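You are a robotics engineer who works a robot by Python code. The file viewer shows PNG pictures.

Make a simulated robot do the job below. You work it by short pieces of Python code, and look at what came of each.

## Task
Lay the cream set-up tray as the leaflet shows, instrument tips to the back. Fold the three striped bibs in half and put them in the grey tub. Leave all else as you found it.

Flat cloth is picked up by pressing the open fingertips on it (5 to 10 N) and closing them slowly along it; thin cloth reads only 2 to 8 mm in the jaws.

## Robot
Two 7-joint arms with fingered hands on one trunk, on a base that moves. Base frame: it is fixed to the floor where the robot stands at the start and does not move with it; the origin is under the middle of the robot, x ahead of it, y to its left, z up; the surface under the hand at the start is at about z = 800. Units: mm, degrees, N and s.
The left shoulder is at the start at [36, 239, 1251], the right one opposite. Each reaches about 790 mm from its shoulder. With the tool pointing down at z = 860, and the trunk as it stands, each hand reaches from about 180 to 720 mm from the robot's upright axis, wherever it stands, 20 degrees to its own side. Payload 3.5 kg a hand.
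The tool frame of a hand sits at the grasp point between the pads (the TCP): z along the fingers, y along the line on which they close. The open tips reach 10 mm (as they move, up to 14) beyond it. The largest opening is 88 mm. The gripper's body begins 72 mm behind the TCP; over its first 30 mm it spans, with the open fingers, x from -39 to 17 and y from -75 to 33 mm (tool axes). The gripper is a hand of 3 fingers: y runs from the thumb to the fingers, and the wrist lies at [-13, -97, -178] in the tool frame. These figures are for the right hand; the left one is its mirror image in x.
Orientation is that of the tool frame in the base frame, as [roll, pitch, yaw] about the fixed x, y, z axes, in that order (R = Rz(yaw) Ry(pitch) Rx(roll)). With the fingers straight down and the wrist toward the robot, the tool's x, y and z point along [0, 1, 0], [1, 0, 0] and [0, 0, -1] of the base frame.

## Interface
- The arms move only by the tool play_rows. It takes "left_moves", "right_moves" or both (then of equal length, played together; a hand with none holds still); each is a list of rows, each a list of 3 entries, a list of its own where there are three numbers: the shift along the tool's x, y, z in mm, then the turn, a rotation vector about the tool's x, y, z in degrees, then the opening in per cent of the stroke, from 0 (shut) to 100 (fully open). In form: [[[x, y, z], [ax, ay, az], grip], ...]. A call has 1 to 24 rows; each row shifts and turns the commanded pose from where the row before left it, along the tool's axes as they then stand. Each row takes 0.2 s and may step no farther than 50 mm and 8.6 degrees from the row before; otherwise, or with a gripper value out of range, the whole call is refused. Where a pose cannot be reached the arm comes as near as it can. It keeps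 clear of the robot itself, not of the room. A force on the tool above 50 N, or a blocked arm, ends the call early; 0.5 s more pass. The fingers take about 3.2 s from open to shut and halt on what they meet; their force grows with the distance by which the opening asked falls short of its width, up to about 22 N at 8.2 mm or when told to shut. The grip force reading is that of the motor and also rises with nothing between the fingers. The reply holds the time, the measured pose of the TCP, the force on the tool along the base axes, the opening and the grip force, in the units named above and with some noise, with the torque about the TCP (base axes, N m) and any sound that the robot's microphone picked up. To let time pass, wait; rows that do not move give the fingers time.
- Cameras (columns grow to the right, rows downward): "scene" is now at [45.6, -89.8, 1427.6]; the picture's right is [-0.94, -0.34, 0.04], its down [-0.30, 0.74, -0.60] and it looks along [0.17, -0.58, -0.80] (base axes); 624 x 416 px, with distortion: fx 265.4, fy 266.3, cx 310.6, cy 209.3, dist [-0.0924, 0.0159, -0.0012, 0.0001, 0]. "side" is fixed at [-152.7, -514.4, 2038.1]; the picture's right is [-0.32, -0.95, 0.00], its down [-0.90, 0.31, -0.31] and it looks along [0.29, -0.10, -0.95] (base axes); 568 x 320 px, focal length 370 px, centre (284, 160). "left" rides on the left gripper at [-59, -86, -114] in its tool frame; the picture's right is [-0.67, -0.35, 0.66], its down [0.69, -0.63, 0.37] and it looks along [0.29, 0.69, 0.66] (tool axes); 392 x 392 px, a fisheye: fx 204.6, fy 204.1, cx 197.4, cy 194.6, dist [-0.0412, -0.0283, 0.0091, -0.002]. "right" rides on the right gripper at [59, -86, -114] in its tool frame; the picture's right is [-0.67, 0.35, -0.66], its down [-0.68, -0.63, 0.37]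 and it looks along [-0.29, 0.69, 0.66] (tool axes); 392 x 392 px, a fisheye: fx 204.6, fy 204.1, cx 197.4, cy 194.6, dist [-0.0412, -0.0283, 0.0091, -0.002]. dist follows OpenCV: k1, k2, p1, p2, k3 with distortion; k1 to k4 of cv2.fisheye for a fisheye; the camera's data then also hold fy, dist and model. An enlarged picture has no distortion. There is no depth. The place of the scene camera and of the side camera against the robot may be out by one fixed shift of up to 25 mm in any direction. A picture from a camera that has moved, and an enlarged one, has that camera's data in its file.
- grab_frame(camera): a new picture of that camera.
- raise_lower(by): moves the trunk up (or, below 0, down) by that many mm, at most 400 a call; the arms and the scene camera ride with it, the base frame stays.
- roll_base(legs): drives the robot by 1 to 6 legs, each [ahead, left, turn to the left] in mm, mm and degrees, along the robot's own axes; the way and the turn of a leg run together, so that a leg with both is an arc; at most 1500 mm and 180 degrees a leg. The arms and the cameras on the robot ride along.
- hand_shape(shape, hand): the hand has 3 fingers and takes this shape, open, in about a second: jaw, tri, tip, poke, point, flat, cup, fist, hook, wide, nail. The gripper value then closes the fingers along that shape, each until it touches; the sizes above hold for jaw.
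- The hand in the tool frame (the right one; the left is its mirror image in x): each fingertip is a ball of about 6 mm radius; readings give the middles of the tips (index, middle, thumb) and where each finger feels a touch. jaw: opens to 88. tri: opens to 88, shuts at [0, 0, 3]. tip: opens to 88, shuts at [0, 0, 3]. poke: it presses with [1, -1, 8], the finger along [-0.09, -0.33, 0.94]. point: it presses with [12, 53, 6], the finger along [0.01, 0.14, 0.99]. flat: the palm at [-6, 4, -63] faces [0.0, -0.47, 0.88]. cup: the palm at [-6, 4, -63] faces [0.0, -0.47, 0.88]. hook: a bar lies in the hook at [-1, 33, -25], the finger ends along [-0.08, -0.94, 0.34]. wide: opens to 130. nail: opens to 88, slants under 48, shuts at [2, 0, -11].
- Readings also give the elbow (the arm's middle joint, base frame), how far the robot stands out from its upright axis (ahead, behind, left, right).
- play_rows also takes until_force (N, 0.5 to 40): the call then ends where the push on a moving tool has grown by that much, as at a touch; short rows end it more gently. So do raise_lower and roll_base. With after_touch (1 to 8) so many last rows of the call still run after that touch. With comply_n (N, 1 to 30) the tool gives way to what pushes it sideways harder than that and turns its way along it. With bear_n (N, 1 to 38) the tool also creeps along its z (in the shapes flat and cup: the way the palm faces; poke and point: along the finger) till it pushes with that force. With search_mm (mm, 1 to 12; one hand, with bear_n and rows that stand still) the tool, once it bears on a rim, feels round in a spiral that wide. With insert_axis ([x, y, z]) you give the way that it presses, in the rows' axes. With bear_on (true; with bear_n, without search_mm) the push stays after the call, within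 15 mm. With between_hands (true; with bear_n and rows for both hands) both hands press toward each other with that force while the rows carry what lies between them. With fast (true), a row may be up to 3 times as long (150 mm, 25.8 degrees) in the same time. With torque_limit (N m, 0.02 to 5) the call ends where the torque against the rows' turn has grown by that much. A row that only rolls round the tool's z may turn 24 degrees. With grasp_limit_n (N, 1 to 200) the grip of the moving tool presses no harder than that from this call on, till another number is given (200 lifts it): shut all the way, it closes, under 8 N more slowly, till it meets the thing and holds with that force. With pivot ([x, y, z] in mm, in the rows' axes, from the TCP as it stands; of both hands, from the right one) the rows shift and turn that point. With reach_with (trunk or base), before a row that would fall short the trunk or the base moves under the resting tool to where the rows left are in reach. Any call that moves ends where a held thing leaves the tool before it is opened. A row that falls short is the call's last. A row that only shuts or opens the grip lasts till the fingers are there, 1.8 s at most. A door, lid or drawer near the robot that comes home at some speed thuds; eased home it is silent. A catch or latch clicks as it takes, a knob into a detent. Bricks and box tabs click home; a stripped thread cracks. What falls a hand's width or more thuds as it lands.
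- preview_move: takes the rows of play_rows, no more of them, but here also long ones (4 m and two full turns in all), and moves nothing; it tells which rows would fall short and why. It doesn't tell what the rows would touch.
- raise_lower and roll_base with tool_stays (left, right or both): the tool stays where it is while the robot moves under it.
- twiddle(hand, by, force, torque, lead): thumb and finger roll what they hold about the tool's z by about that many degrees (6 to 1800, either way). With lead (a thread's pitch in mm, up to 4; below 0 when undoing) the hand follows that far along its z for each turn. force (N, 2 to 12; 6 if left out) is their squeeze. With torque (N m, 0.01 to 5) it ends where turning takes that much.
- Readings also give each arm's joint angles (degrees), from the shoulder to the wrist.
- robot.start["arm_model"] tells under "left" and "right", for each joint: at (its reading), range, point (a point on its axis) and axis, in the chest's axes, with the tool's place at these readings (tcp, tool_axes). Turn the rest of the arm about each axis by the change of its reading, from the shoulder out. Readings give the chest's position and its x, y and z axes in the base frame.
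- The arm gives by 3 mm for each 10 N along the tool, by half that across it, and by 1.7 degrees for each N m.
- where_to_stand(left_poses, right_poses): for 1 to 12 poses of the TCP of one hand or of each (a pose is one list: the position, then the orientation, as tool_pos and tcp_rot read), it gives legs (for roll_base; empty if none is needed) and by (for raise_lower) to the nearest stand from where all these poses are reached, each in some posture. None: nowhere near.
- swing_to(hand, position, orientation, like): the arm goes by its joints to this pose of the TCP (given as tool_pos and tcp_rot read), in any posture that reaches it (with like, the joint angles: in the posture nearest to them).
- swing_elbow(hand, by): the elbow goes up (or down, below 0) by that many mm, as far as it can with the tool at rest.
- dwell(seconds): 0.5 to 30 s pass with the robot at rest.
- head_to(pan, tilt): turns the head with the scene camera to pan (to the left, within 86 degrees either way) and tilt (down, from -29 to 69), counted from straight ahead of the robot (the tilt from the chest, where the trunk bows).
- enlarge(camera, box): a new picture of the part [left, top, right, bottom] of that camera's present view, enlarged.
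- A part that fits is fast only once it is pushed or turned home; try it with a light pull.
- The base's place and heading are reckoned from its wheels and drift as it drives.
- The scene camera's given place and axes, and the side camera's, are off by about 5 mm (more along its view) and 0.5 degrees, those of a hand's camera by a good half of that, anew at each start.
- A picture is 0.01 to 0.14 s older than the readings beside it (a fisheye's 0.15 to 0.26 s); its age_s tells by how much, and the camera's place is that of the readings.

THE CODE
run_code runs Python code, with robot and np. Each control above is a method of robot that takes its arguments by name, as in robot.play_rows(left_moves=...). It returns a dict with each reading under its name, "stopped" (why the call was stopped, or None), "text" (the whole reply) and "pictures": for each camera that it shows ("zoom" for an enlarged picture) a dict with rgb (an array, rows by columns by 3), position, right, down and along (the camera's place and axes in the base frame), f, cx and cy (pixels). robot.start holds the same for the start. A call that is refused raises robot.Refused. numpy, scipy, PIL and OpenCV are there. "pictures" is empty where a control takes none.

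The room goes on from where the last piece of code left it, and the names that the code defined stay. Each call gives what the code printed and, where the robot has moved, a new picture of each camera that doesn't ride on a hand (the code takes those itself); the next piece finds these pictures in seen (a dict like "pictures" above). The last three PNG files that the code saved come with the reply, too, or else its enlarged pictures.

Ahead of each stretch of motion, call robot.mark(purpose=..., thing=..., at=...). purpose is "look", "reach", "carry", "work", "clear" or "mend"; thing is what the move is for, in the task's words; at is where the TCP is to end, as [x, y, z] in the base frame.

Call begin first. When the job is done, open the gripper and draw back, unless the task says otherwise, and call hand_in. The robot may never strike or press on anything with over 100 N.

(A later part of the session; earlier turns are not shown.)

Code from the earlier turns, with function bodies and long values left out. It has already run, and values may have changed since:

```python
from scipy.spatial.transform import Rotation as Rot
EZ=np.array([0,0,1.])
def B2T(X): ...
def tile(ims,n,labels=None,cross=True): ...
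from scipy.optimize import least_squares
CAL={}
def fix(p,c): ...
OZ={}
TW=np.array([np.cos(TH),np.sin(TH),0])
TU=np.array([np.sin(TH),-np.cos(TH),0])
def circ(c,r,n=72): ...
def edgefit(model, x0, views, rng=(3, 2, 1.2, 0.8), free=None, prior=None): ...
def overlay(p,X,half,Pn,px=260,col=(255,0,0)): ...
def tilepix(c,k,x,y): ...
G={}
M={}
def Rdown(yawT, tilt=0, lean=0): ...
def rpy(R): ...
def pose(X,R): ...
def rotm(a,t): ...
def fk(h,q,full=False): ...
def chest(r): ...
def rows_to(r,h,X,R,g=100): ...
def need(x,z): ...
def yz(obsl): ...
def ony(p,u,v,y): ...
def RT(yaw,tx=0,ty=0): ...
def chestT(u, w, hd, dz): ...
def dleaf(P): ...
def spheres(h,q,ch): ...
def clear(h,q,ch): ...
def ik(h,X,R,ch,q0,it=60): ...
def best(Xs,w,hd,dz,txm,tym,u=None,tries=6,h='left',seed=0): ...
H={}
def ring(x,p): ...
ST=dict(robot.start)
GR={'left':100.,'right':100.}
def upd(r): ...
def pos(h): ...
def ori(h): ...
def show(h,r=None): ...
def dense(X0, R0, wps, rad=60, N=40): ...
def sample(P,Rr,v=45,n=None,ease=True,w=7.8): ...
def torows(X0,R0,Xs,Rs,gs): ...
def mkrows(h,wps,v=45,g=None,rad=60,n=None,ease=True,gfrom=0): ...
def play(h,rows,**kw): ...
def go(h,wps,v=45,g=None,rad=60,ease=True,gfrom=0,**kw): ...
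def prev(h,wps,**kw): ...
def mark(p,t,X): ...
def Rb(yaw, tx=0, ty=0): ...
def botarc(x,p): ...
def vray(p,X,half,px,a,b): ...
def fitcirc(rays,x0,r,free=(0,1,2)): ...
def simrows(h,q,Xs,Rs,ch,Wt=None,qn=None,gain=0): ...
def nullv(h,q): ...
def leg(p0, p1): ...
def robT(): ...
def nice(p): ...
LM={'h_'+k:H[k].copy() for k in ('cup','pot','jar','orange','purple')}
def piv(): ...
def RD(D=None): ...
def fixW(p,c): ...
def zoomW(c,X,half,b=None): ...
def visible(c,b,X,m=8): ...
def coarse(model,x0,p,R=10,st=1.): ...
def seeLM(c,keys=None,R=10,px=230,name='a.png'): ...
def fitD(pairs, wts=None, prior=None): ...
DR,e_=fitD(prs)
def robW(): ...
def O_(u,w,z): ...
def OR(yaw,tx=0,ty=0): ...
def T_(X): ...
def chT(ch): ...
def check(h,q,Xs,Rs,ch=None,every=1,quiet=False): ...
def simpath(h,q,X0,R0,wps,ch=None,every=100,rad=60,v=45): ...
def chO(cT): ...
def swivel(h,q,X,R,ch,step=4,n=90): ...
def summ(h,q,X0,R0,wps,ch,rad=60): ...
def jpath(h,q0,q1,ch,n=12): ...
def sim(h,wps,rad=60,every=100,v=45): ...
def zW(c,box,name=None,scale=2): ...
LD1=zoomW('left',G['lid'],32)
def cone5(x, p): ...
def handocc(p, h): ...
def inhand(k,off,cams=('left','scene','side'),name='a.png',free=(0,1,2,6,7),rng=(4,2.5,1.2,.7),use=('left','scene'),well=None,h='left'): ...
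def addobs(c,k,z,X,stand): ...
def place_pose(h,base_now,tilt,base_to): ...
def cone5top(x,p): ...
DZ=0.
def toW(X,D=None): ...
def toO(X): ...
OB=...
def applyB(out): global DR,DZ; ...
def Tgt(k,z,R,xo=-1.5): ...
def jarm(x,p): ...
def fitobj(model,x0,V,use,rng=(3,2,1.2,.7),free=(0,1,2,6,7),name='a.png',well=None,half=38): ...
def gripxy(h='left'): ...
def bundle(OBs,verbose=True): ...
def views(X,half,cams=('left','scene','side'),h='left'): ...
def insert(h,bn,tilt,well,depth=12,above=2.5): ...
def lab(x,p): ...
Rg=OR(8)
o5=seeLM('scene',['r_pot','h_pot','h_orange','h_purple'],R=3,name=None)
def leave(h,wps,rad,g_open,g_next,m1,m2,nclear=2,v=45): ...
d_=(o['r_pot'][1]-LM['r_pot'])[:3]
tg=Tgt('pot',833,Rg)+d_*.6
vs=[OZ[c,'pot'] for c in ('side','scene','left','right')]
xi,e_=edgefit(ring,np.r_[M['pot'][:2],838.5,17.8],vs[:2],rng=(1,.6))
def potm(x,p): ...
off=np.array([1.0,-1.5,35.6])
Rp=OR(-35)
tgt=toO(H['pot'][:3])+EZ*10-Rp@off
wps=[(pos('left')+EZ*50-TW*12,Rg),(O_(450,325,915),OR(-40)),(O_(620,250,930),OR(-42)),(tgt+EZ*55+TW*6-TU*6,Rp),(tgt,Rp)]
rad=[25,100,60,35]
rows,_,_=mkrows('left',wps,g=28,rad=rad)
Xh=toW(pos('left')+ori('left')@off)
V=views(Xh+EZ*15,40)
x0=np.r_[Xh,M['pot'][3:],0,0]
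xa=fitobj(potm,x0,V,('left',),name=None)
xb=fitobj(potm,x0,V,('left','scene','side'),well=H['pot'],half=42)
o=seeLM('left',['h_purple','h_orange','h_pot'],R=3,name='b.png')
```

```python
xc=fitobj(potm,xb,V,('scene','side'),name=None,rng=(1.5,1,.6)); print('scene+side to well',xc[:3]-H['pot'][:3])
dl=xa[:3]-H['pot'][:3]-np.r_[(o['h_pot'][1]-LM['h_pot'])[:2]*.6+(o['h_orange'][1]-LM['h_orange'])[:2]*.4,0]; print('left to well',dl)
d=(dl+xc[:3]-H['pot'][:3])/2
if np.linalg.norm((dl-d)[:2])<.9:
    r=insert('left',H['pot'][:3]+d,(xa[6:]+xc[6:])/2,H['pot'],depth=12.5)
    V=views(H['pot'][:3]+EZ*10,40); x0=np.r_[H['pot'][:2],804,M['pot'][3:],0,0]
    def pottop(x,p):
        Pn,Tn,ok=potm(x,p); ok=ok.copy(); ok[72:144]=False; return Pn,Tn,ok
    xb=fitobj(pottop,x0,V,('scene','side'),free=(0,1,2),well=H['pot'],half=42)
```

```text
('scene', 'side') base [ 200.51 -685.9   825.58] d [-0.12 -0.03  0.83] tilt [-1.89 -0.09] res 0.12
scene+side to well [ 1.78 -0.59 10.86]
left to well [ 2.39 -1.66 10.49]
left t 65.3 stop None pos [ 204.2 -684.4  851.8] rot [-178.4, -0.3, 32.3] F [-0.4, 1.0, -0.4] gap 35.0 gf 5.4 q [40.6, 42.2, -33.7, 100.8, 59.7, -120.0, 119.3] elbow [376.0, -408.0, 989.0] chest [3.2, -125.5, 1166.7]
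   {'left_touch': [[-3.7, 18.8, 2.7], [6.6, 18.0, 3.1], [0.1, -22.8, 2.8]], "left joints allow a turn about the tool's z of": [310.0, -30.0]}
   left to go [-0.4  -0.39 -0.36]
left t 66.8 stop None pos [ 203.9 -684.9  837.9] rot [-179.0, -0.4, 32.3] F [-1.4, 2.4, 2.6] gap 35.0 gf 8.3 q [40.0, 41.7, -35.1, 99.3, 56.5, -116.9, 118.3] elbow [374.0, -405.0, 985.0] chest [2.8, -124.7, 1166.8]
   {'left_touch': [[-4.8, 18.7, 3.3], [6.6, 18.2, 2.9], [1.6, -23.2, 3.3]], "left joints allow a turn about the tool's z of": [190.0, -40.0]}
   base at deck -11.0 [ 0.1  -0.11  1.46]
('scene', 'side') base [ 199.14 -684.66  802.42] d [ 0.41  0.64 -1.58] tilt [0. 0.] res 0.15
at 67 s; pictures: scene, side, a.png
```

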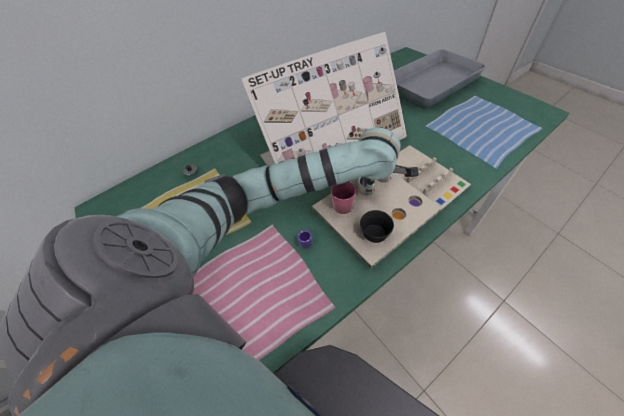

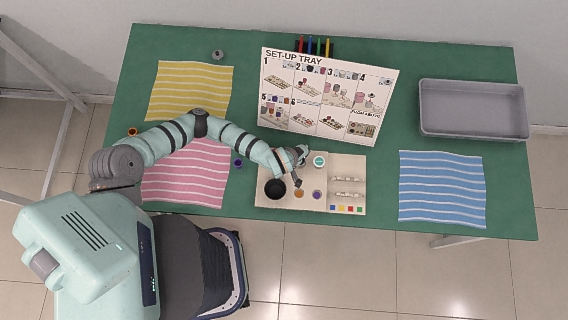

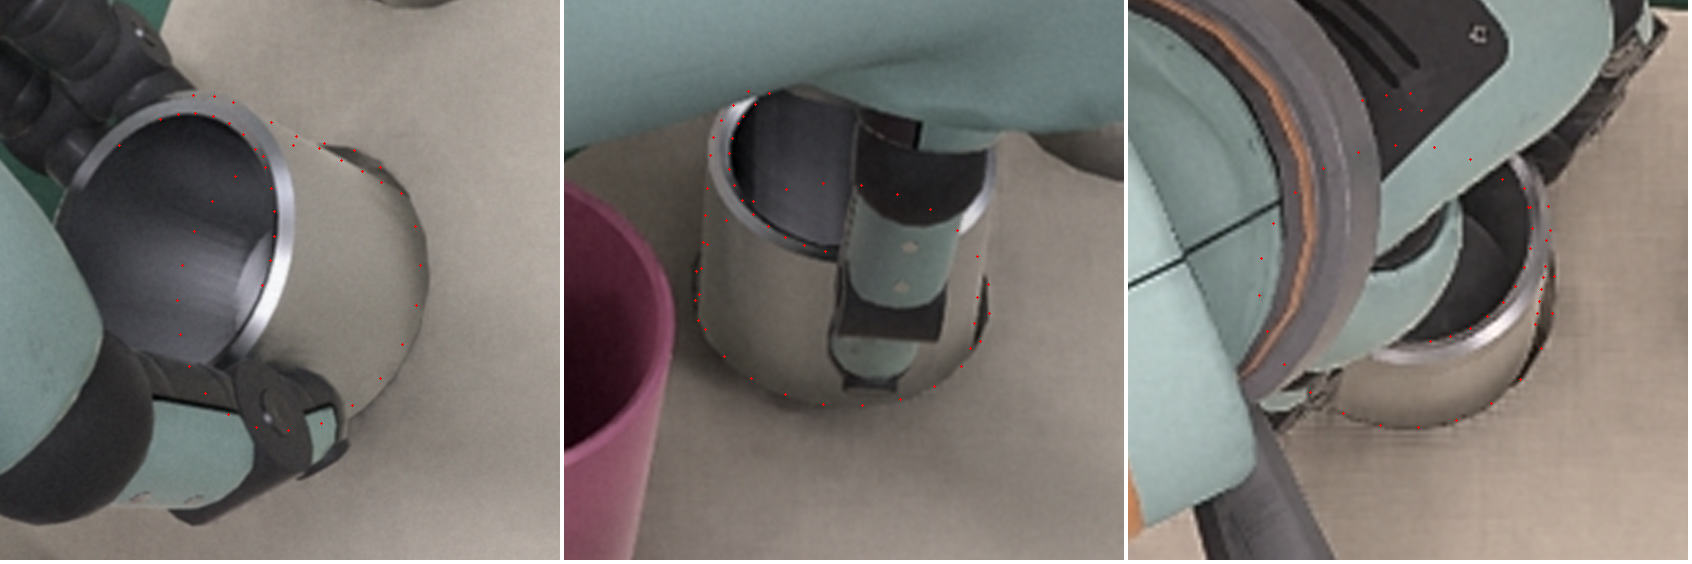

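```python
def refix(z,c):
    q=fixW(dict(z['raw'],rgb=z['rgb']),c); q['raw']=z['raw']; return q
LV=[zoomW('side',G['lid'],32),zoomW('scene',G['lid'],32),refix(LD1,'left')]
xd,e_=edgefit(ring,np.r_[G['lid'],21],LV,rng=(2,1.2,.7)); print('disc',B2T(xd[:3]),xd[3],e_)
def knob(x,p): return cone5(np.r_[x[:6],0,0],p)
xk,e_=edgefit(knob,np.r_[xd[:3],13,7,6.7],LV,rng=(2,1.2,.7),free=[0,1,3,4,5]); print('knob',B2T(xk[:3]),xk[3:],e_)
ims=[]
for p in LV:
    Pn,_,ok=knob(xk,p); ims.append(overlay(p,xd[:3],28,np.r_[Pn[ok][::3],circ(xd[:3],xd[3],48)[0]],520))
tile(ims,3,None,False).save('a.png')
```

```text
disc [362.65 614.78 806.31] 22.09874687869583 0.16255263496720002
knob [362.52 615.11 806.31] [13.37  6.82  6.83] 0.11100006115466346
at 67 s; pictures: a.png
```

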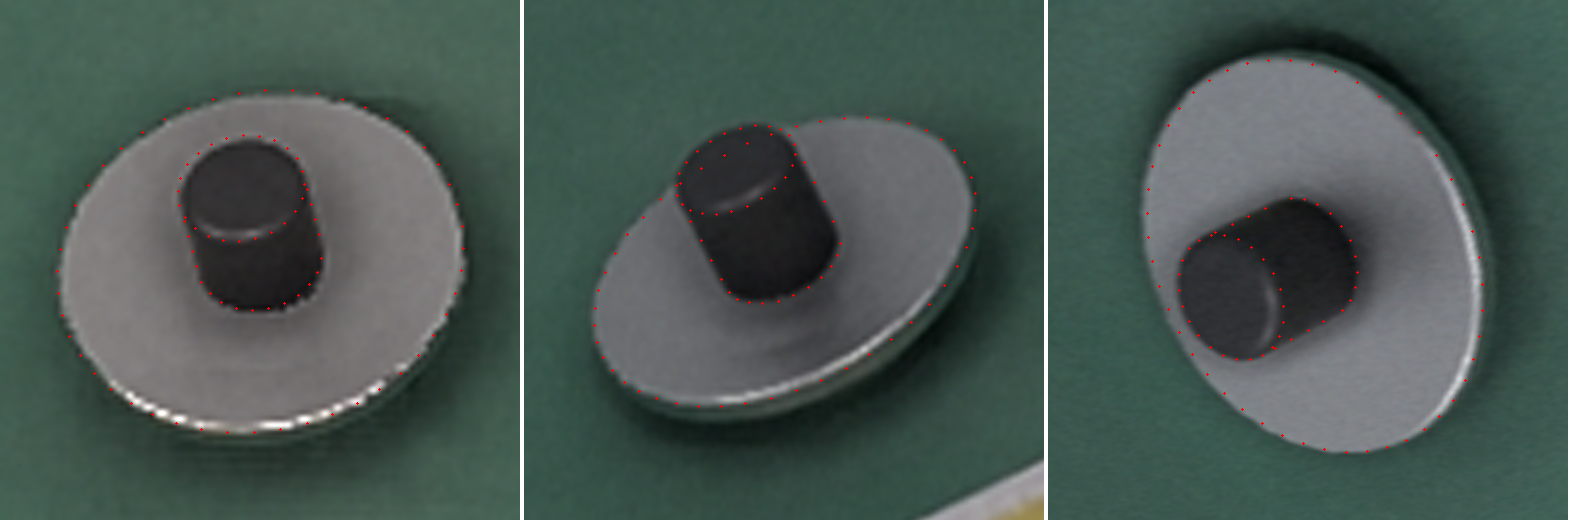

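```python
M['lid']=np.r_[xk[:2],806.3,13.4,6.8,6.8]; RDISC=21.9
Rg=OR(-18); pre=Tgt('lid',850,Rg,-1.0)
wps=[(pos('left')+EZ*62,OR(-35)),(O_(600,265,905),OR(-42)),(O_(455,335,895),OR(-38)),(pre+EZ*15-TW*20+TU*5,Rg),(pre,Rg)]
rad=[25,60,90,15]
sim('left',wps,rad,every=4); prev('left',wps,rad=rad)
r=leave('left',wps,rad,62,38,'steel pot',('pot lid',Tgt('lid',818.5,Rg,-1)))
def lidm(x,p):
    Pn,Tn,ok=cone5(x,p); Rr_=Rot.from_rotvec(np.radians([x[6],x[7],0])).as_matrix(); ax=Rr_[:,2]; _,N=circ([0,0,0],1); N=N@Rr_.T
    d=p['position']-Pn[:72]; ok=ok.copy(); ok[:72]&=(N*d).sum(1)<0
    Pd=x[:3]+N*RDISC; okd=np.ones(72,bool)
    if 'occ' in p: okd&=~p['occ'](Pd)
    return np.r_[Pn,Pd],np.r_[Tn,np.cross(ax,N)],np.r_[ok,okd]
V=views(M['lid'][:3],30); x0=np.r_[M['lid'],0,0]
xa=fitobj(lidm,x0,V,('left',),free=(0,1),half=30); xz=fitobj(lidm,x0,V,('left',),free=(0,1,2),name=None)
vs={c:zoomW(c,H['pot'][:3]+EZ*15,38) for c in ('scene','side')}
xp=fitobj(pottop,np.r_[H['pot'][:2],803.5,M['pot'][3:],0,0],vs,('scene','side'),free=(0,1,2),name='b.png',half=42)
```

```text
0 tcp [706. 201. 858.] q [  41.   42.  -34.  101.   59. -121.  120.] elb [386. 252. 989.] leaf 116 low 140 lim 43 err 0.0
4 tcp [587. 270. 903.] q [  19.   64.  -15.  125.   68. -112.  109.] elb [ 253.  318. 1033.] leaf 92 low 184 lim 19 err 0.0
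8 tcp [449. 371. 891.] q [-27.  71.  20. 127.  62. -83.  91.] elb [  96.  301. 1091.] leaf 74 low 222 lim 17 err 0.0
12 tcp [389. 533. 872.] q [-26.  70.  25.  96.  65. -68.  70.] elb [  97.  300. 1088.] leaf 122 low 203 lim 40 err 0.0
15 tcp [363. 615. 850.] q [-14.  71.  18.  71.  69. -59.  54.] elb [ 135.  314. 1075.] leaf 156 low 181 lim 52 err 0.0
   min leaf 64, arm over table 140, joint margin 13, err 0.0
16 rows: in reach
left t 68.0 stop None pos [ 203.9 -684.6  835.8] rot [-178.9, -0.4, 32.3] F [-1.1, 1.1, 0.5] gap 54.6 gf 0.1 q [39.9, 41.7, -35.2, 99.3, 56.3, -116.7, 118.3] elbow [374.0, -405.0, 984.0] chest [3.2, -125.4, 1166.7]
   {'left_mean force': [-1.16, 1.81, 1.1], 'right_mean force': [0.72, 0.24, 0.09], "left joints allow a turn about the tool's z of": [190.0, -40.0]}
left t 72.4 stop None pos [ 717.7 -529.6  849.4] rot [-179.8, 0.0, 49.2] F [-1.5, 0.8, 0.0] gap 32.6 gf 0.0 q [-12.6, 69.1, 20.3, 71.1, 67.9, -61.6, 52.5] elbow [524.0, -203.0, 1067.0] chest [4.7, -124.3, 1166.8]
   {"left joints allow a turn about the tool's z of": [60.0, -90.0]}
('left',) base [ 708.82 -533.45  806.3 ] d [-3.27 -0.1   0.  ] tilt [0. 0.] res 0.07
('left',) base [ 708.07 -533.3   807.55] d [-4.02  0.05  1.25] tilt [0. 0.] res 0.04
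('scene', 'side') base [ 198.91 -684.48  803.41] d [ 0.18  0.83 -0.09] tilt [0. 0.] res 0.18
at 72 s; pictures: scene, side, a.png, b.png
```

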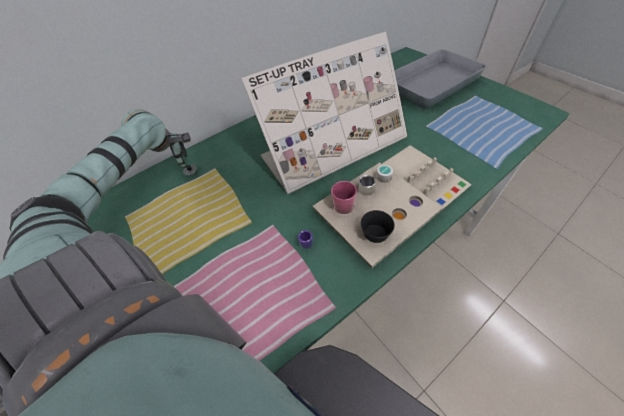

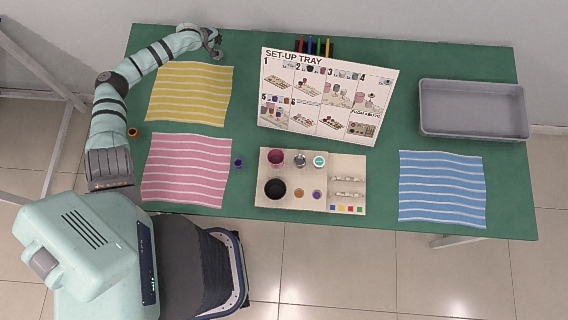

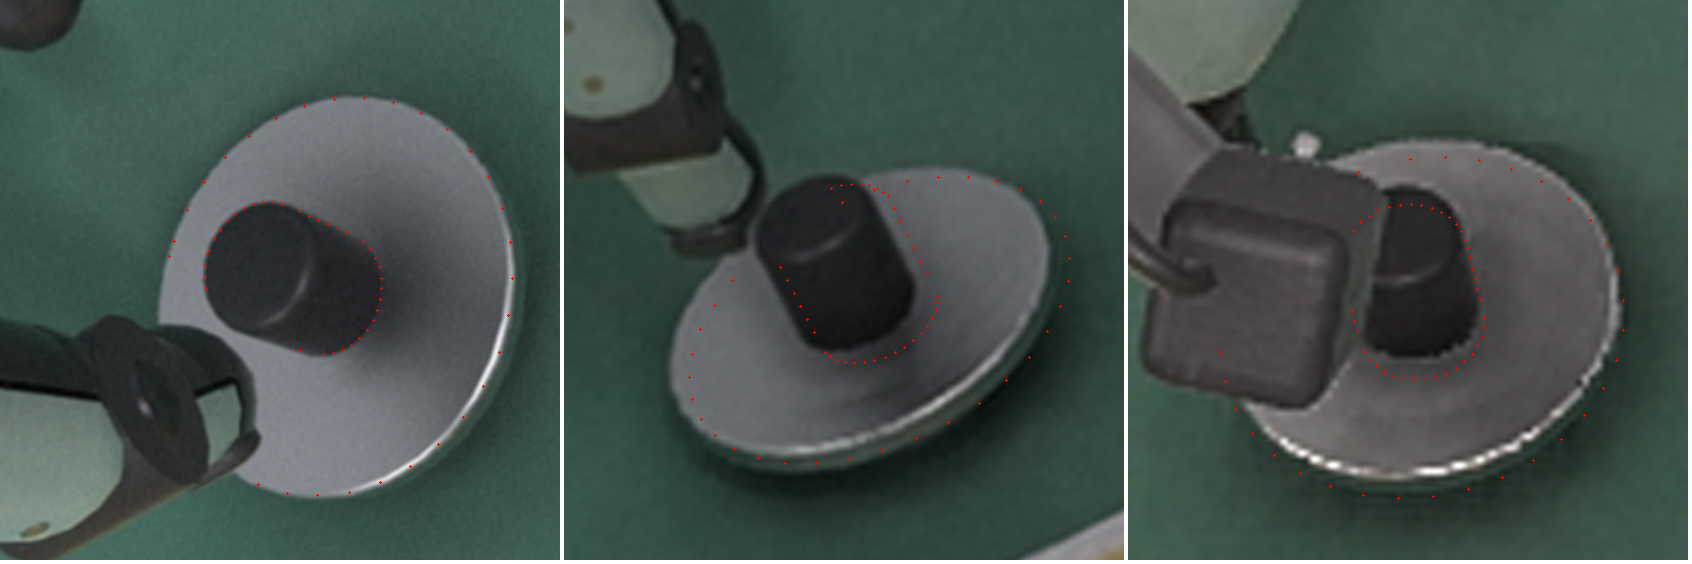

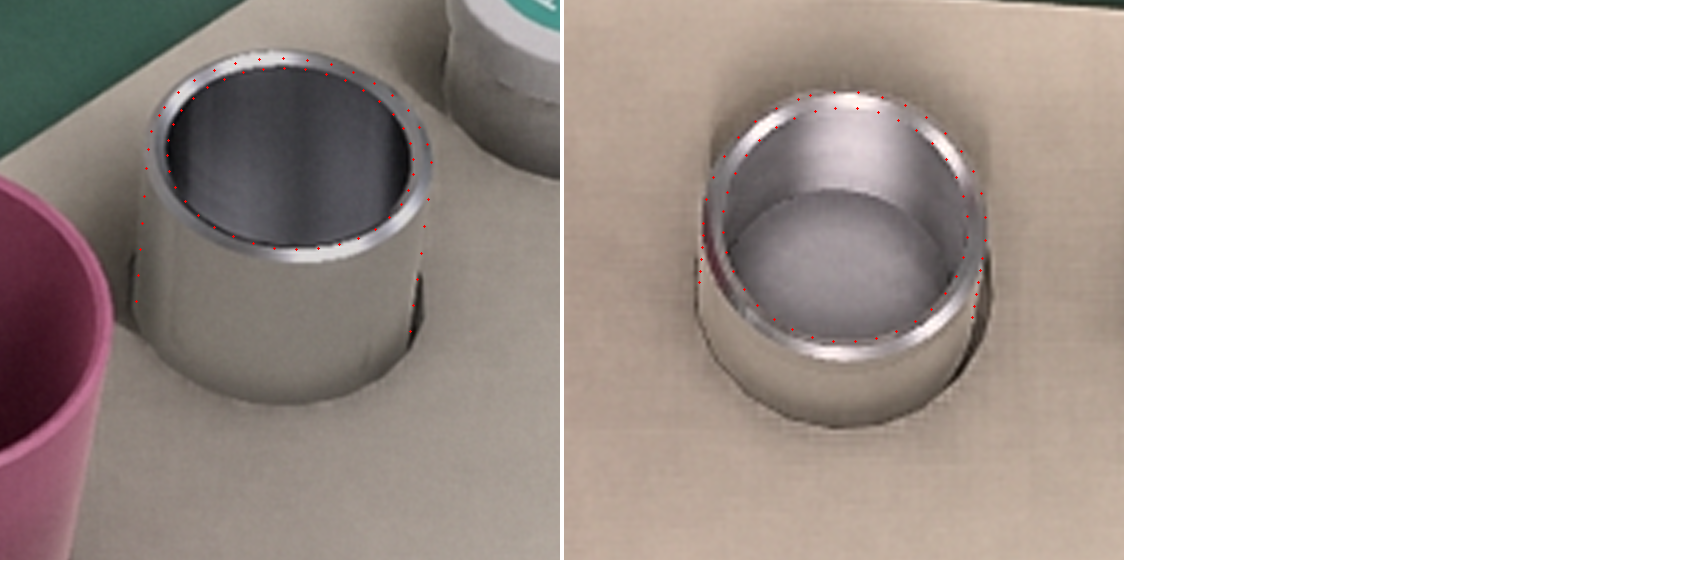

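```python
Xk=toO(np.r_[(xa[:2]+xz[:2])/2,819.0])
tg=Xk+Rg@[-1.5,0.8,0]
rows,_,_=mkrows('left',[(tg,Rg)],v=18)
LM['r_lid']=np.r_[M['lid'][:3],RDISC]; addobs('left','r_lid',V['left'],xa,'A')
for c,p in zip(('side','scene'),LV[:2]):
    xx,_=edgefit(ring,LM['r_lid'],[p],rng=(1,.6),free=[0,1]); addobs(c,'r_lid',p,xx,'A')
r=play('left',rows+[[[0,0,0],[0,0,0],0],[[0,0,0],[0,0,0],0]],grasp_limit_n=8)
print(ST['left_fingertips'],T_(pos('left')),gripxy())
V=views(M['lid'][:3],30)
xa=fitobj(lidm,xa,V,('left',),half=30)
off=ori('left').T@(toO(xa[:3])-pos('left')); print(off)
```

```text
left t 74.9 stop None pos [ 714.2 -529.3  819.4] rot [-179.8, 0.0, 49.2] F [-1.0, 1.3, 0.8] gap 19.5 gf 7.7 q [-10.3, 66.3, 17.3, 68.9, 64.2, -58.3, 51.6] elbow [518.0, -206.0, 1051.0] chest [4.6, -124.2, 1166.8]
   {'left_mean force': [-1.13, 1.42, 1.1], 'left_touch': [[-5.0, 10.4, 3.7], None, [-0.8, -4.6, 2.2]], 'right_mean force': [0.34, 0.96, -0.1], "left joints allow a turn about the tool's z of": [60.0, -90.0]}
[[-4.3, 13.0, 3.1], [9.2, 16.9, 1.3], [0.3, -9.5, 0.5]] [365.51 611.97 819.63] (array([1.37, 3.35]), array([5.8 , 3.35]))
('left',) base [ 708.46 -534.26  811.1 ] d [-0.36 -0.81  4.8 ] tilt [3.91 1.92] res 0.14
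[ 0.74 -0.04  8.53]
at 75 s; pictures: scene, side, a.png
```

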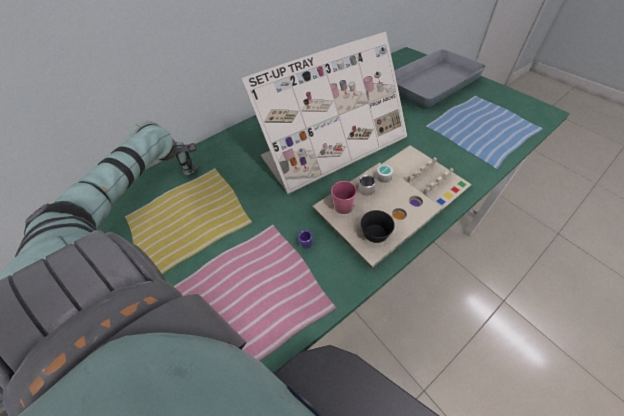

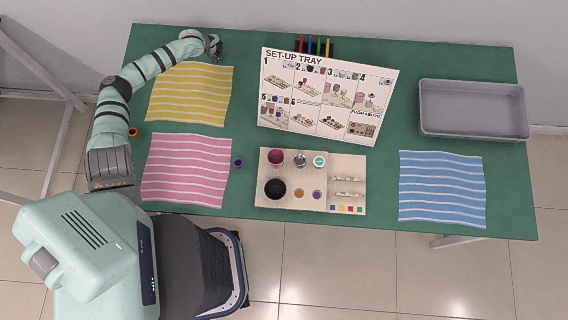

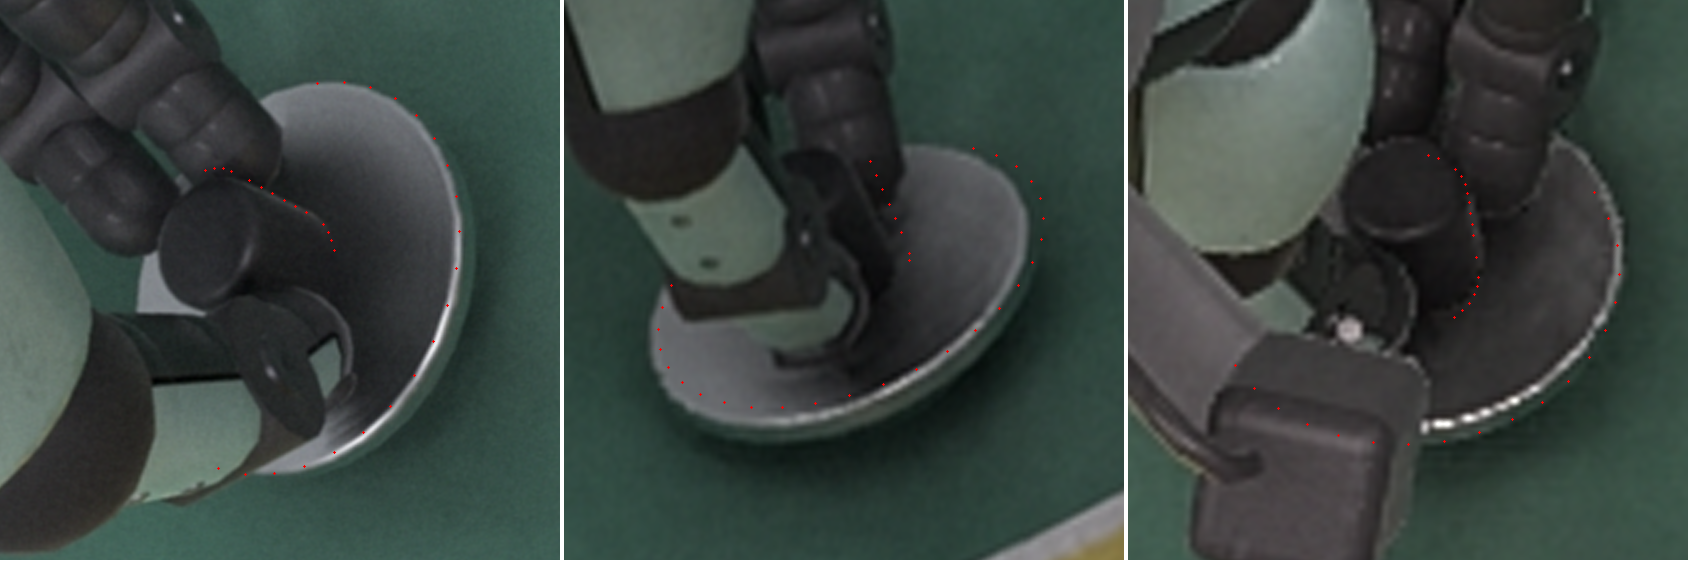

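```python
out=bundle(OB,False); applyB(out); print(DR,DZ,CAL['left']['dpl'])
PT=np.r_[xp[:2],xp[2]+41.5]   # pot rim
Rp=OR(-35); tgt=toO(PT)+EZ*(3+16)-Rp@off
wps=[(pos('left')+EZ*50-TW*10,Rg),(O_(455,335,900),OR(-38)),(O_(610,262,915),OR(-42)),(tgt+EZ*35+TW*6-TU*6,Rp),(tgt,Rp)]
rad=[25,90,60,25]
sim('left',wps,rad,every=4); prev('left',wps,rad=rad)
mark('carry','pot lid',tgt-EZ*16)
r=go('left',wps,rad=rad)
print(ST['left_fingertips'])
Xh=toW(pos('left')+ori('left')@off); V=views(Xh-EZ*8,36); x0=np.r_[Xh,M['lid'][3:],0,0]
def lidm2(x,p):
    Pn,Tn,ok=lidm(x,p); return Pn,Tn,ok
ims=[overlay(V[c],Xh-EZ*8,36,np.r_[circ(Xh,RDISC,36)[0],circ(PT,20.8,24)[0]],600) for c in V]; tile(ims,3,None,False).save('a.png')
```

```text
[-1.93  2.13 -0.54] 0.14840418130180844 [-1.68  0.03 -2.17]
0 tcp [364. 608. 839.] q [-13.  68.  19.  73.  65. -61.  55.] elb [ 132.  310. 1060.] leaf 154 low 170 lim 53 err 0.0
4 tcp [410. 466. 885.] q [-29.  68.  27. 111.  64. -76.  78.] elb [  82.  295. 1085.] leaf 120 low 216 lim 33 err 0.0
8 tcp [495. 321. 903.] q [-11.  76.   6. 131.  65. -93. 103.] elb [ 147.  325. 1093.] leaf 66 low 234 lim 13 err 0.0
12 tcp [647. 239. 912.] q [  36.   58.  -28.  116.   71. -121.  119.] elb [ 329.  307. 1032.] leaf 117 low 183 lim 28 err 0.0
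15 tcp [704. 202. 872.] q [  44.   45.  -37.  103.   63. -122.  124.] elb [ 388.  265. 1008.] leaf 122 low 159 lim 41 err 0.0
   min leaf 66, arm over table 159, joint margin 13, err 0.0
16 rows: in reach
left t 79.2 stop None pos [ 207.1 -686.9  869.6] rot [179.9, -0.3, 32.7] F [-2.1, 0.6, -0.3] gap 13.3 gf 3.5 q [42.7, 44.5, -35.1, 102.4, 62.3, -122.2, 122.3] elbow [381.0, -414.0, 1002.0] chest [3.3, -125.3, 1167.1]
   {'left_touch': [[-3.9, 8.3, 3.0], None, [-1.1, -5.2, 1.8]], "left joints allow a turn about the tool's z of": [320.0, -30.0]}
[[-4.8, 12.3, 3.1], [8.9, 11.6, 3.4], [0.6, -10.1, 2.2]]
at 79 s; pictures: scene, side, a.png
```

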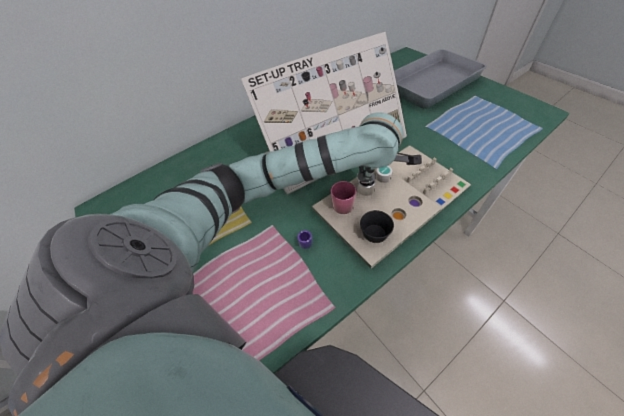

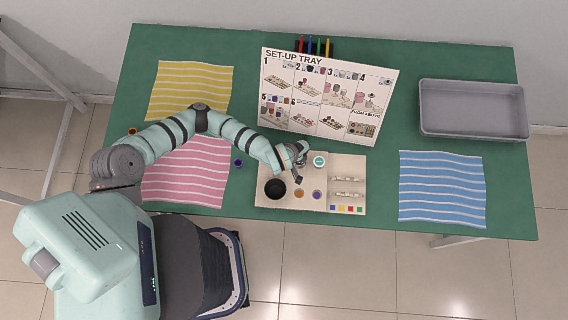

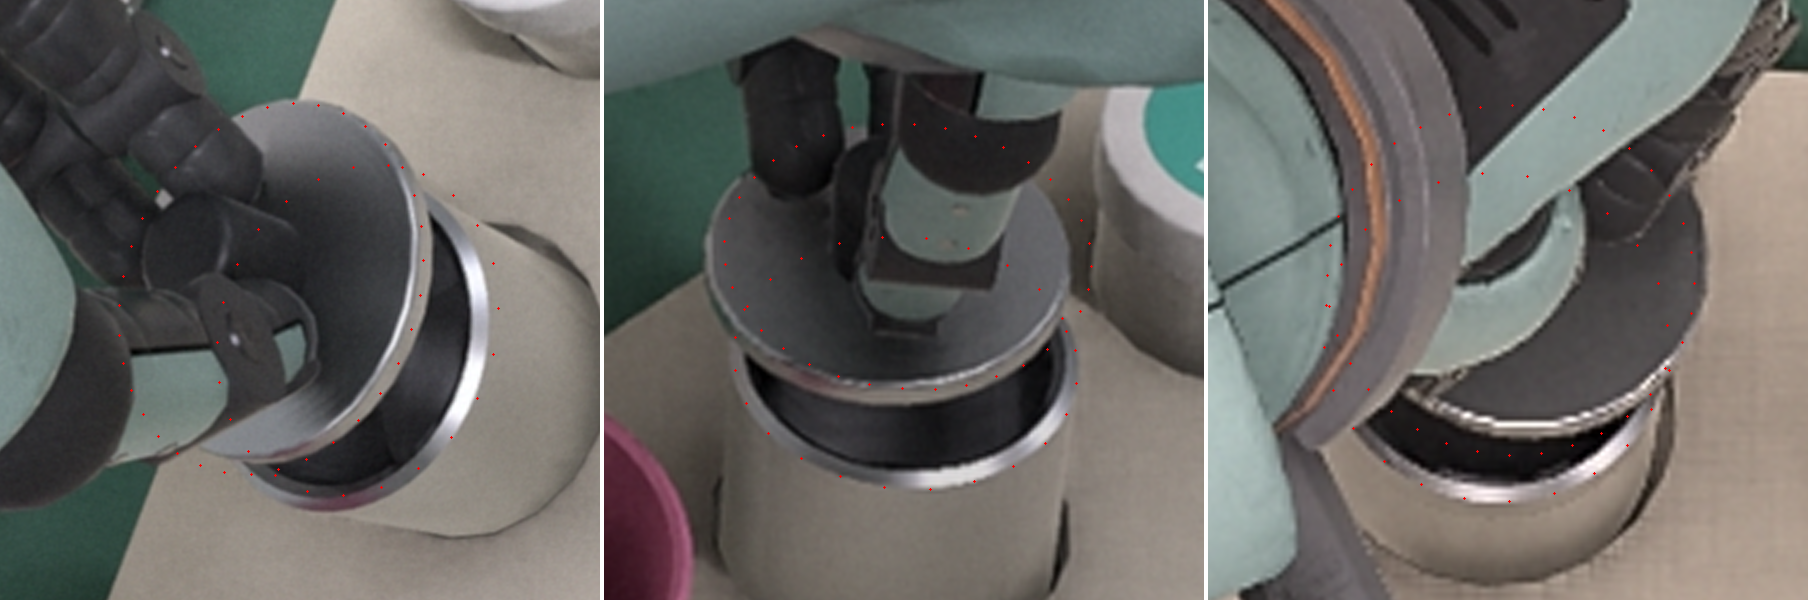

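```python
Xc=Xh-EZ*8
def VR(c,pts_): return [vray(V[c],Xc,36,600,a,b) for a,b in pts_]
rimL=VR('left',[(450,215),(478,255),(488,310),(478,375),(448,435),(400,483),(345,507),(295,505),(255,482)])
xr,e_=fitcirc(rimL,PT,20.8,(0,1)); print('pot rim in hand camera',xr-PT,e_)
rimS=VR('scene',[(128,360),(148,410),(200,457),(265,483),(330,490),(400,470),(450,430),(472,370)]); print(fitcirc(rimS,PT,20.8,(0,1))[0]-PT)
rimD=VR('side',[(145,430),(190,470),(250,497),(320,502),(390,477),(435,435)]); print(fitcirc(rimD,PT,20.8,(0,1))[0]-PT)
dL=[(o_-(xr-PT),d) for o_,d in VR('left',[(240,118),(270,103),(300,100),(335,108),(370,133),(400,175),(415,220),(417,270),(405,330),(378,385),(340,425),(300,447),(260,457),(225,452)])]
dS=VR('scene',[(148,172),(118,205),(103,250),(108,295),(135,335),(190,368),(260,383),(320,384),(390,362),(440,320),(463,270),(455,220),(425,182)])
dD=VR('side',[(482,185),(497,250),(490,310),(460,365),(400,408),(330,425),(270,420),(215,398)])
def fitdisc(rays,x0,r):
    def f(x):
        n=Rot.from_rotvec(np.radians([x[3],x[4],0])).apply(EZ)
        return [np.linalg.norm(o+d*((x[:3]-o)@n)/(d@n)-x[:3])-r for o,d in rays]
    s=least_squares(f,np.r_[x0,0,0]); return s.x,np.abs(s.fun).max()
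for rs in (dL+dS+dD,dS+dD,dL+dS):
    x,e_=fitdisc(rs,Xh,21.7); print(x[:3]-PT,x[3:],e_)
xl5,_=fitdisc(dL+dS+dD,Xh,21.7)
```

```text
pot rim in hand camera [1.59 1.35 0.  ] [ 0.06  0.43  0.21 -0.12 -0.31 -0.21  0.13  0.34  0.22]
[ 0.14 -0.16  0.  ]
[-0.42 -0.3   0.  ]
[ 5.34 -6.12  9.85] [-1.26 -0.19] 1.2476117880525237
[ 5.35 -5.13 11.02] [-0.15  3.4 ] 0.3609723686030293
[ 5.39 -6.6   9.3 ] [-1.33 -0.05] 1.3162379991067823
at 79 s; pictures: none, as the robot has not moved
```

```python
RC={h:ori(h) for h in ('left','right')}
def cori(h): return RC[h]
def mkrows(h,wps,v=45,g=None,rad=60,n=None,ease=True,gfrom=0):
    P,Rr,_=dense(pos(h),cori(h),wps,rad); Xs,Rs=sample(P,Rr,v,n,ease)
    gs=[GR[h] if (g is None or i<gfrom) else g for i in range(len(Xs))]
    return torows(pos(h),cori(h),Xs,Rs,gs),Xs,Rs
def track(h,rows,r):
    R=RC[h]
    for a,b,_ in rows: R=R@Rot.from_rotvec(np.radians(b)).as_matrix()
    d=Rot.from_matrix(R.T@ori(h)).as_rotvec()
    bad=r['stopped'] or any('out of reach' in k for k in r) or np.degrees(np.linalg.norm(d))>2
    RC[h]=ori(h) if bad else R@Rot.from_rotvec(d*.25).as_matrix()
    return bad
def play(h,rows,**kw):
    for i in range(0,len(rows),24):
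        r=upd(robot.play_rows(**{h+'_moves':rows[i:i+24]},**kw)); GR[h]=rows[min(i+23,len(rows)-1)][2]
        if track(h,rows[i:i+24],r): break
    show(h,r); return r
print(tgt,pos('left'),Xh-PT)
mark('carry','pot lid',pos('left')+[-5.3,5.7,-8])
p0=pos('left'); r=go('left',[(p0+[-1.5,1.5,1.5],cori('left')),(p0+[-5.3,5.6,0.5],cori('left'))],v=5,rad=2,ease=False)
Xc=PT+EZ*6; V=views(Xc,36)
Xe=xl5[:3]+pos('left')-p0
ims=[overlay(V[c],Xc,36,np.r_[circ(Xe+(xr-PT if c=='left' else 0),21.7,36)[0],circ(xr if c=='left' else PT,20.8,24)[0]],600) for c in V]; tile(ims,3,None,False).save('a.png'); print(Xe-PT)
```

```text
[ 205.6  -685.2   872.28] [ 207.1 -686.9  869.6] [ 1.53 -1.7  16.32]
left t 79.9 stop None pos [ 201.7 -681.1  870.5] rot [179.9, -0.3, 32.7] F [-1.5, -1.0, -0.8] gap 13.3 gf 4.0 q [42.4, 43.9, -35.2, 103.7, 62.8, -124.2, 124.0] elbow [379.0, -413.0, 999.0] chest [3.1, -125.3, 1167.1]
   {'left_touch': [[-3.4, 8.0, 3.0], None, [-0.9, -5.6, 2.2]], "left joints allow a turn about the tool's z of": [320.0, -30.0]}
[-0.06 -0.32 10.75]
at 80 s; pictures: scene, side, a.png
```

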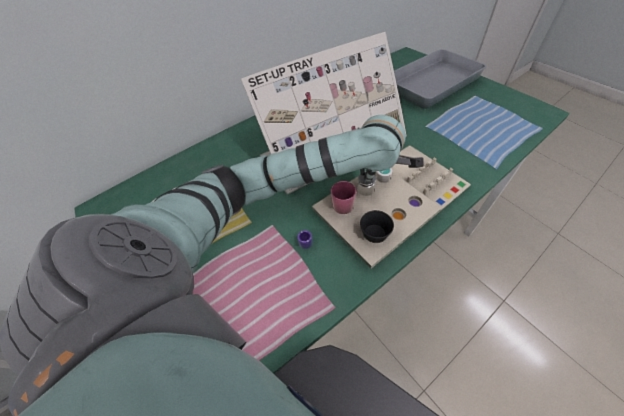

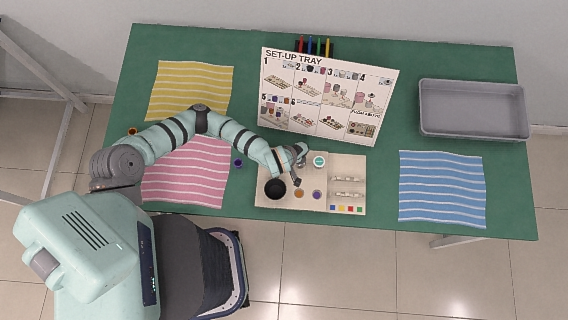

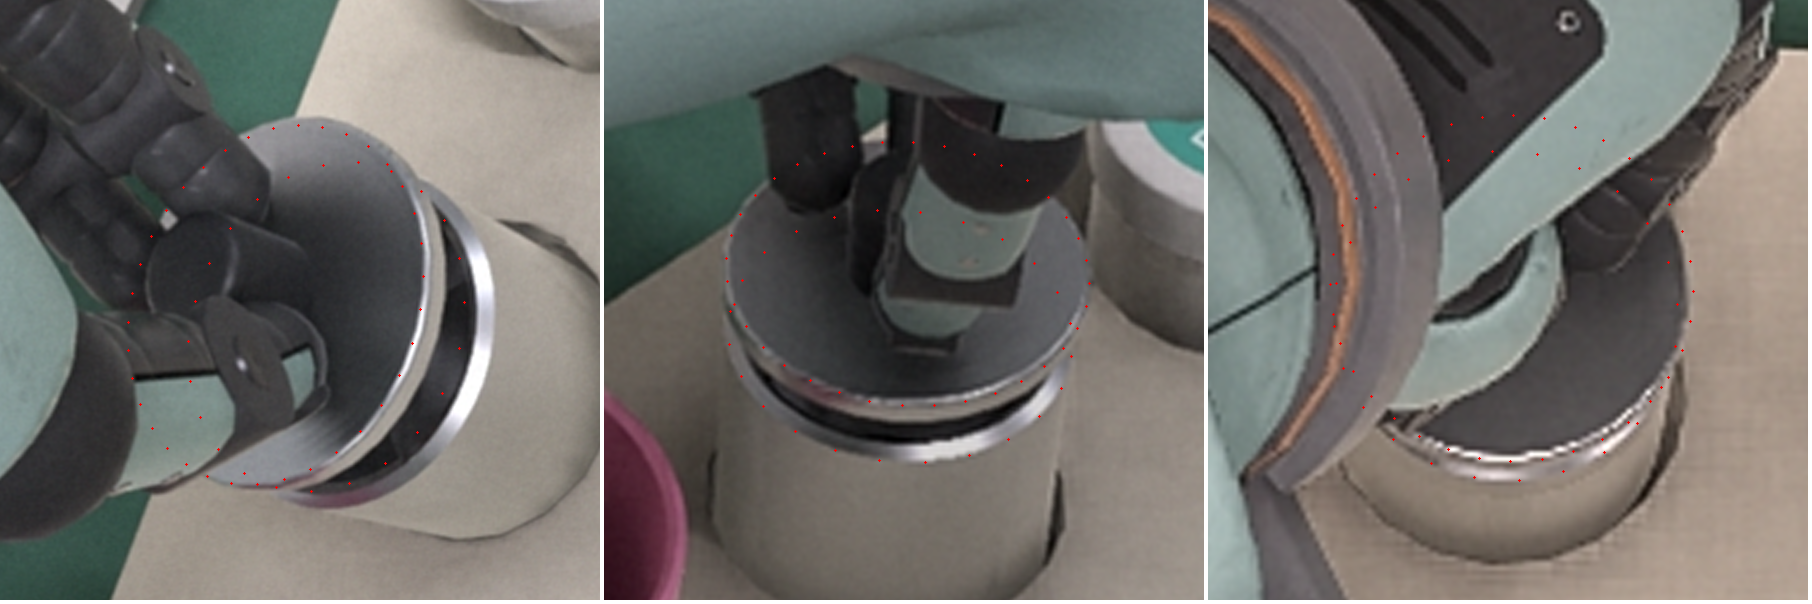

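```python
b=robot.grab_frame(camera='left'); print({k:v for k,v in b.items() if k!='pictures'}, b['pictures']['left']['age_s'], b['pictures']['left']['position'],V['left']['raw']['position'])
V2=views(Xc,36)
ims=[overlay(V2[c],Xc,36,np.r_[circ(Xe,21.7,36)[0],circ(PT,20.8,24)[0]],600) for c in V2]; tile(ims,3,None,False).save('a.png')
```

```text
{'stopped': None, 'text': 'taken', 'taken': ''} 0.228 [ 105.6 -641.1  984. ] [ 105.6 -641.1  984. ]
at 80 s; pictures: a.png
```

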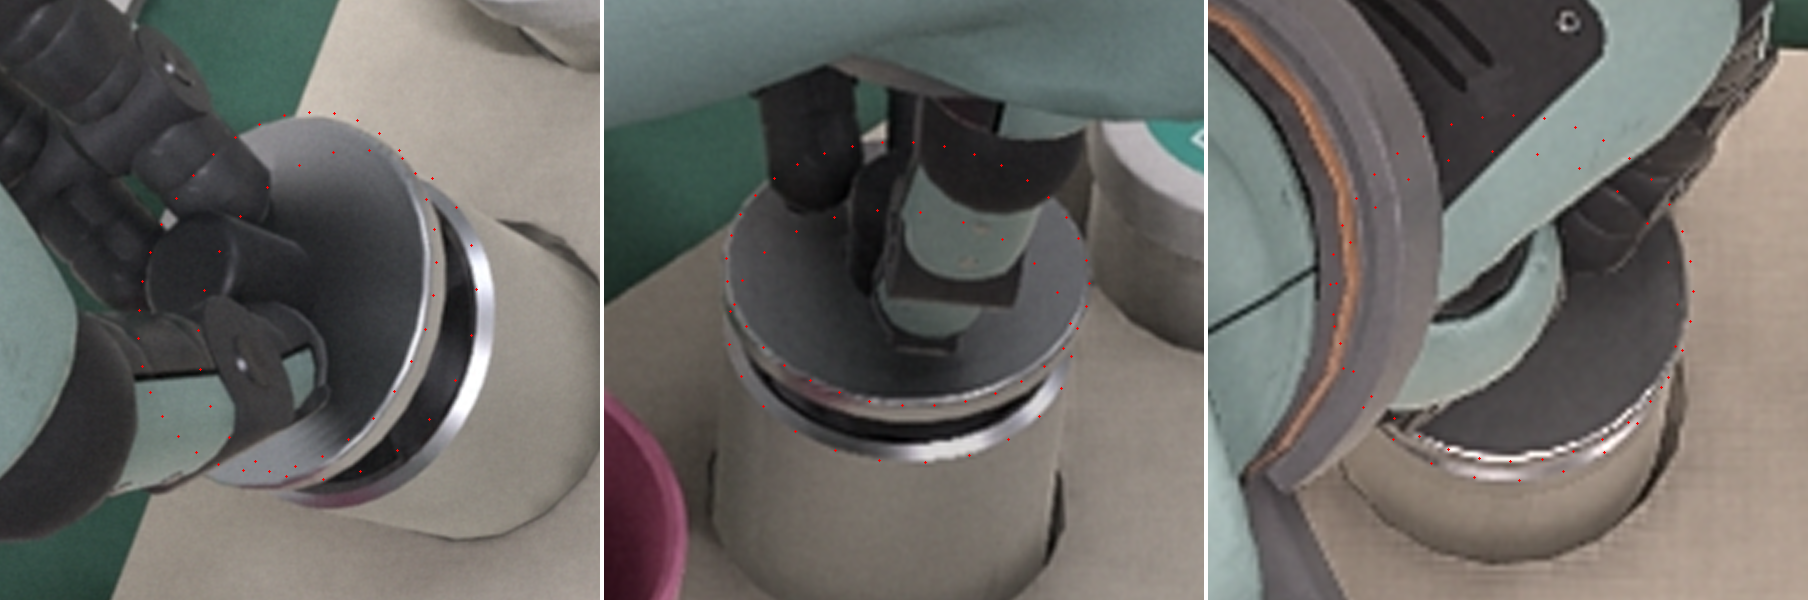

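```python
STILL=lambda h:[[[0,0,0],[0,0,0],GR[h]]]
p0=pos('left'); mark('carry','pot lid',p0-EZ*9)
rows,_,_=mkrows('left',[(p0+[0.2,0.4,-10],cori('left'))],v=2.6,ease=False)
r=play('left',rows+STILL('left'),until_force=5)
V=views(PT+EZ*3,36)
ims=[overlay(V[c],PT+EZ*3,36,np.r_[circ(PT+EZ*3,21.7,36)[0]],600) for c in V]; tile(ims,3,None,False).save('a.png')
```

```text
left t 81.1 stop None pos [ 201.4 -680.4  861.1] rot [179.9, -0.3, 32.8] F [-0.1, 1.3, 0.2] gap 13.3 gf 3.4 q [41.8, 43.6, -35.9, 103.0, 61.1, -122.4, 123.5] elbow [379.0, -411.0, 996.0] chest [3.1, -125.1, 1167.1]
   {'left_touch': [[-2.9, 7.8, 2.7], None, [-0.2, -4.7, 2.2]], "left joints allow a turn about the tool's z of": [320.0, -30.0]}
at 81 s; pictures: scene, side, a.png
```

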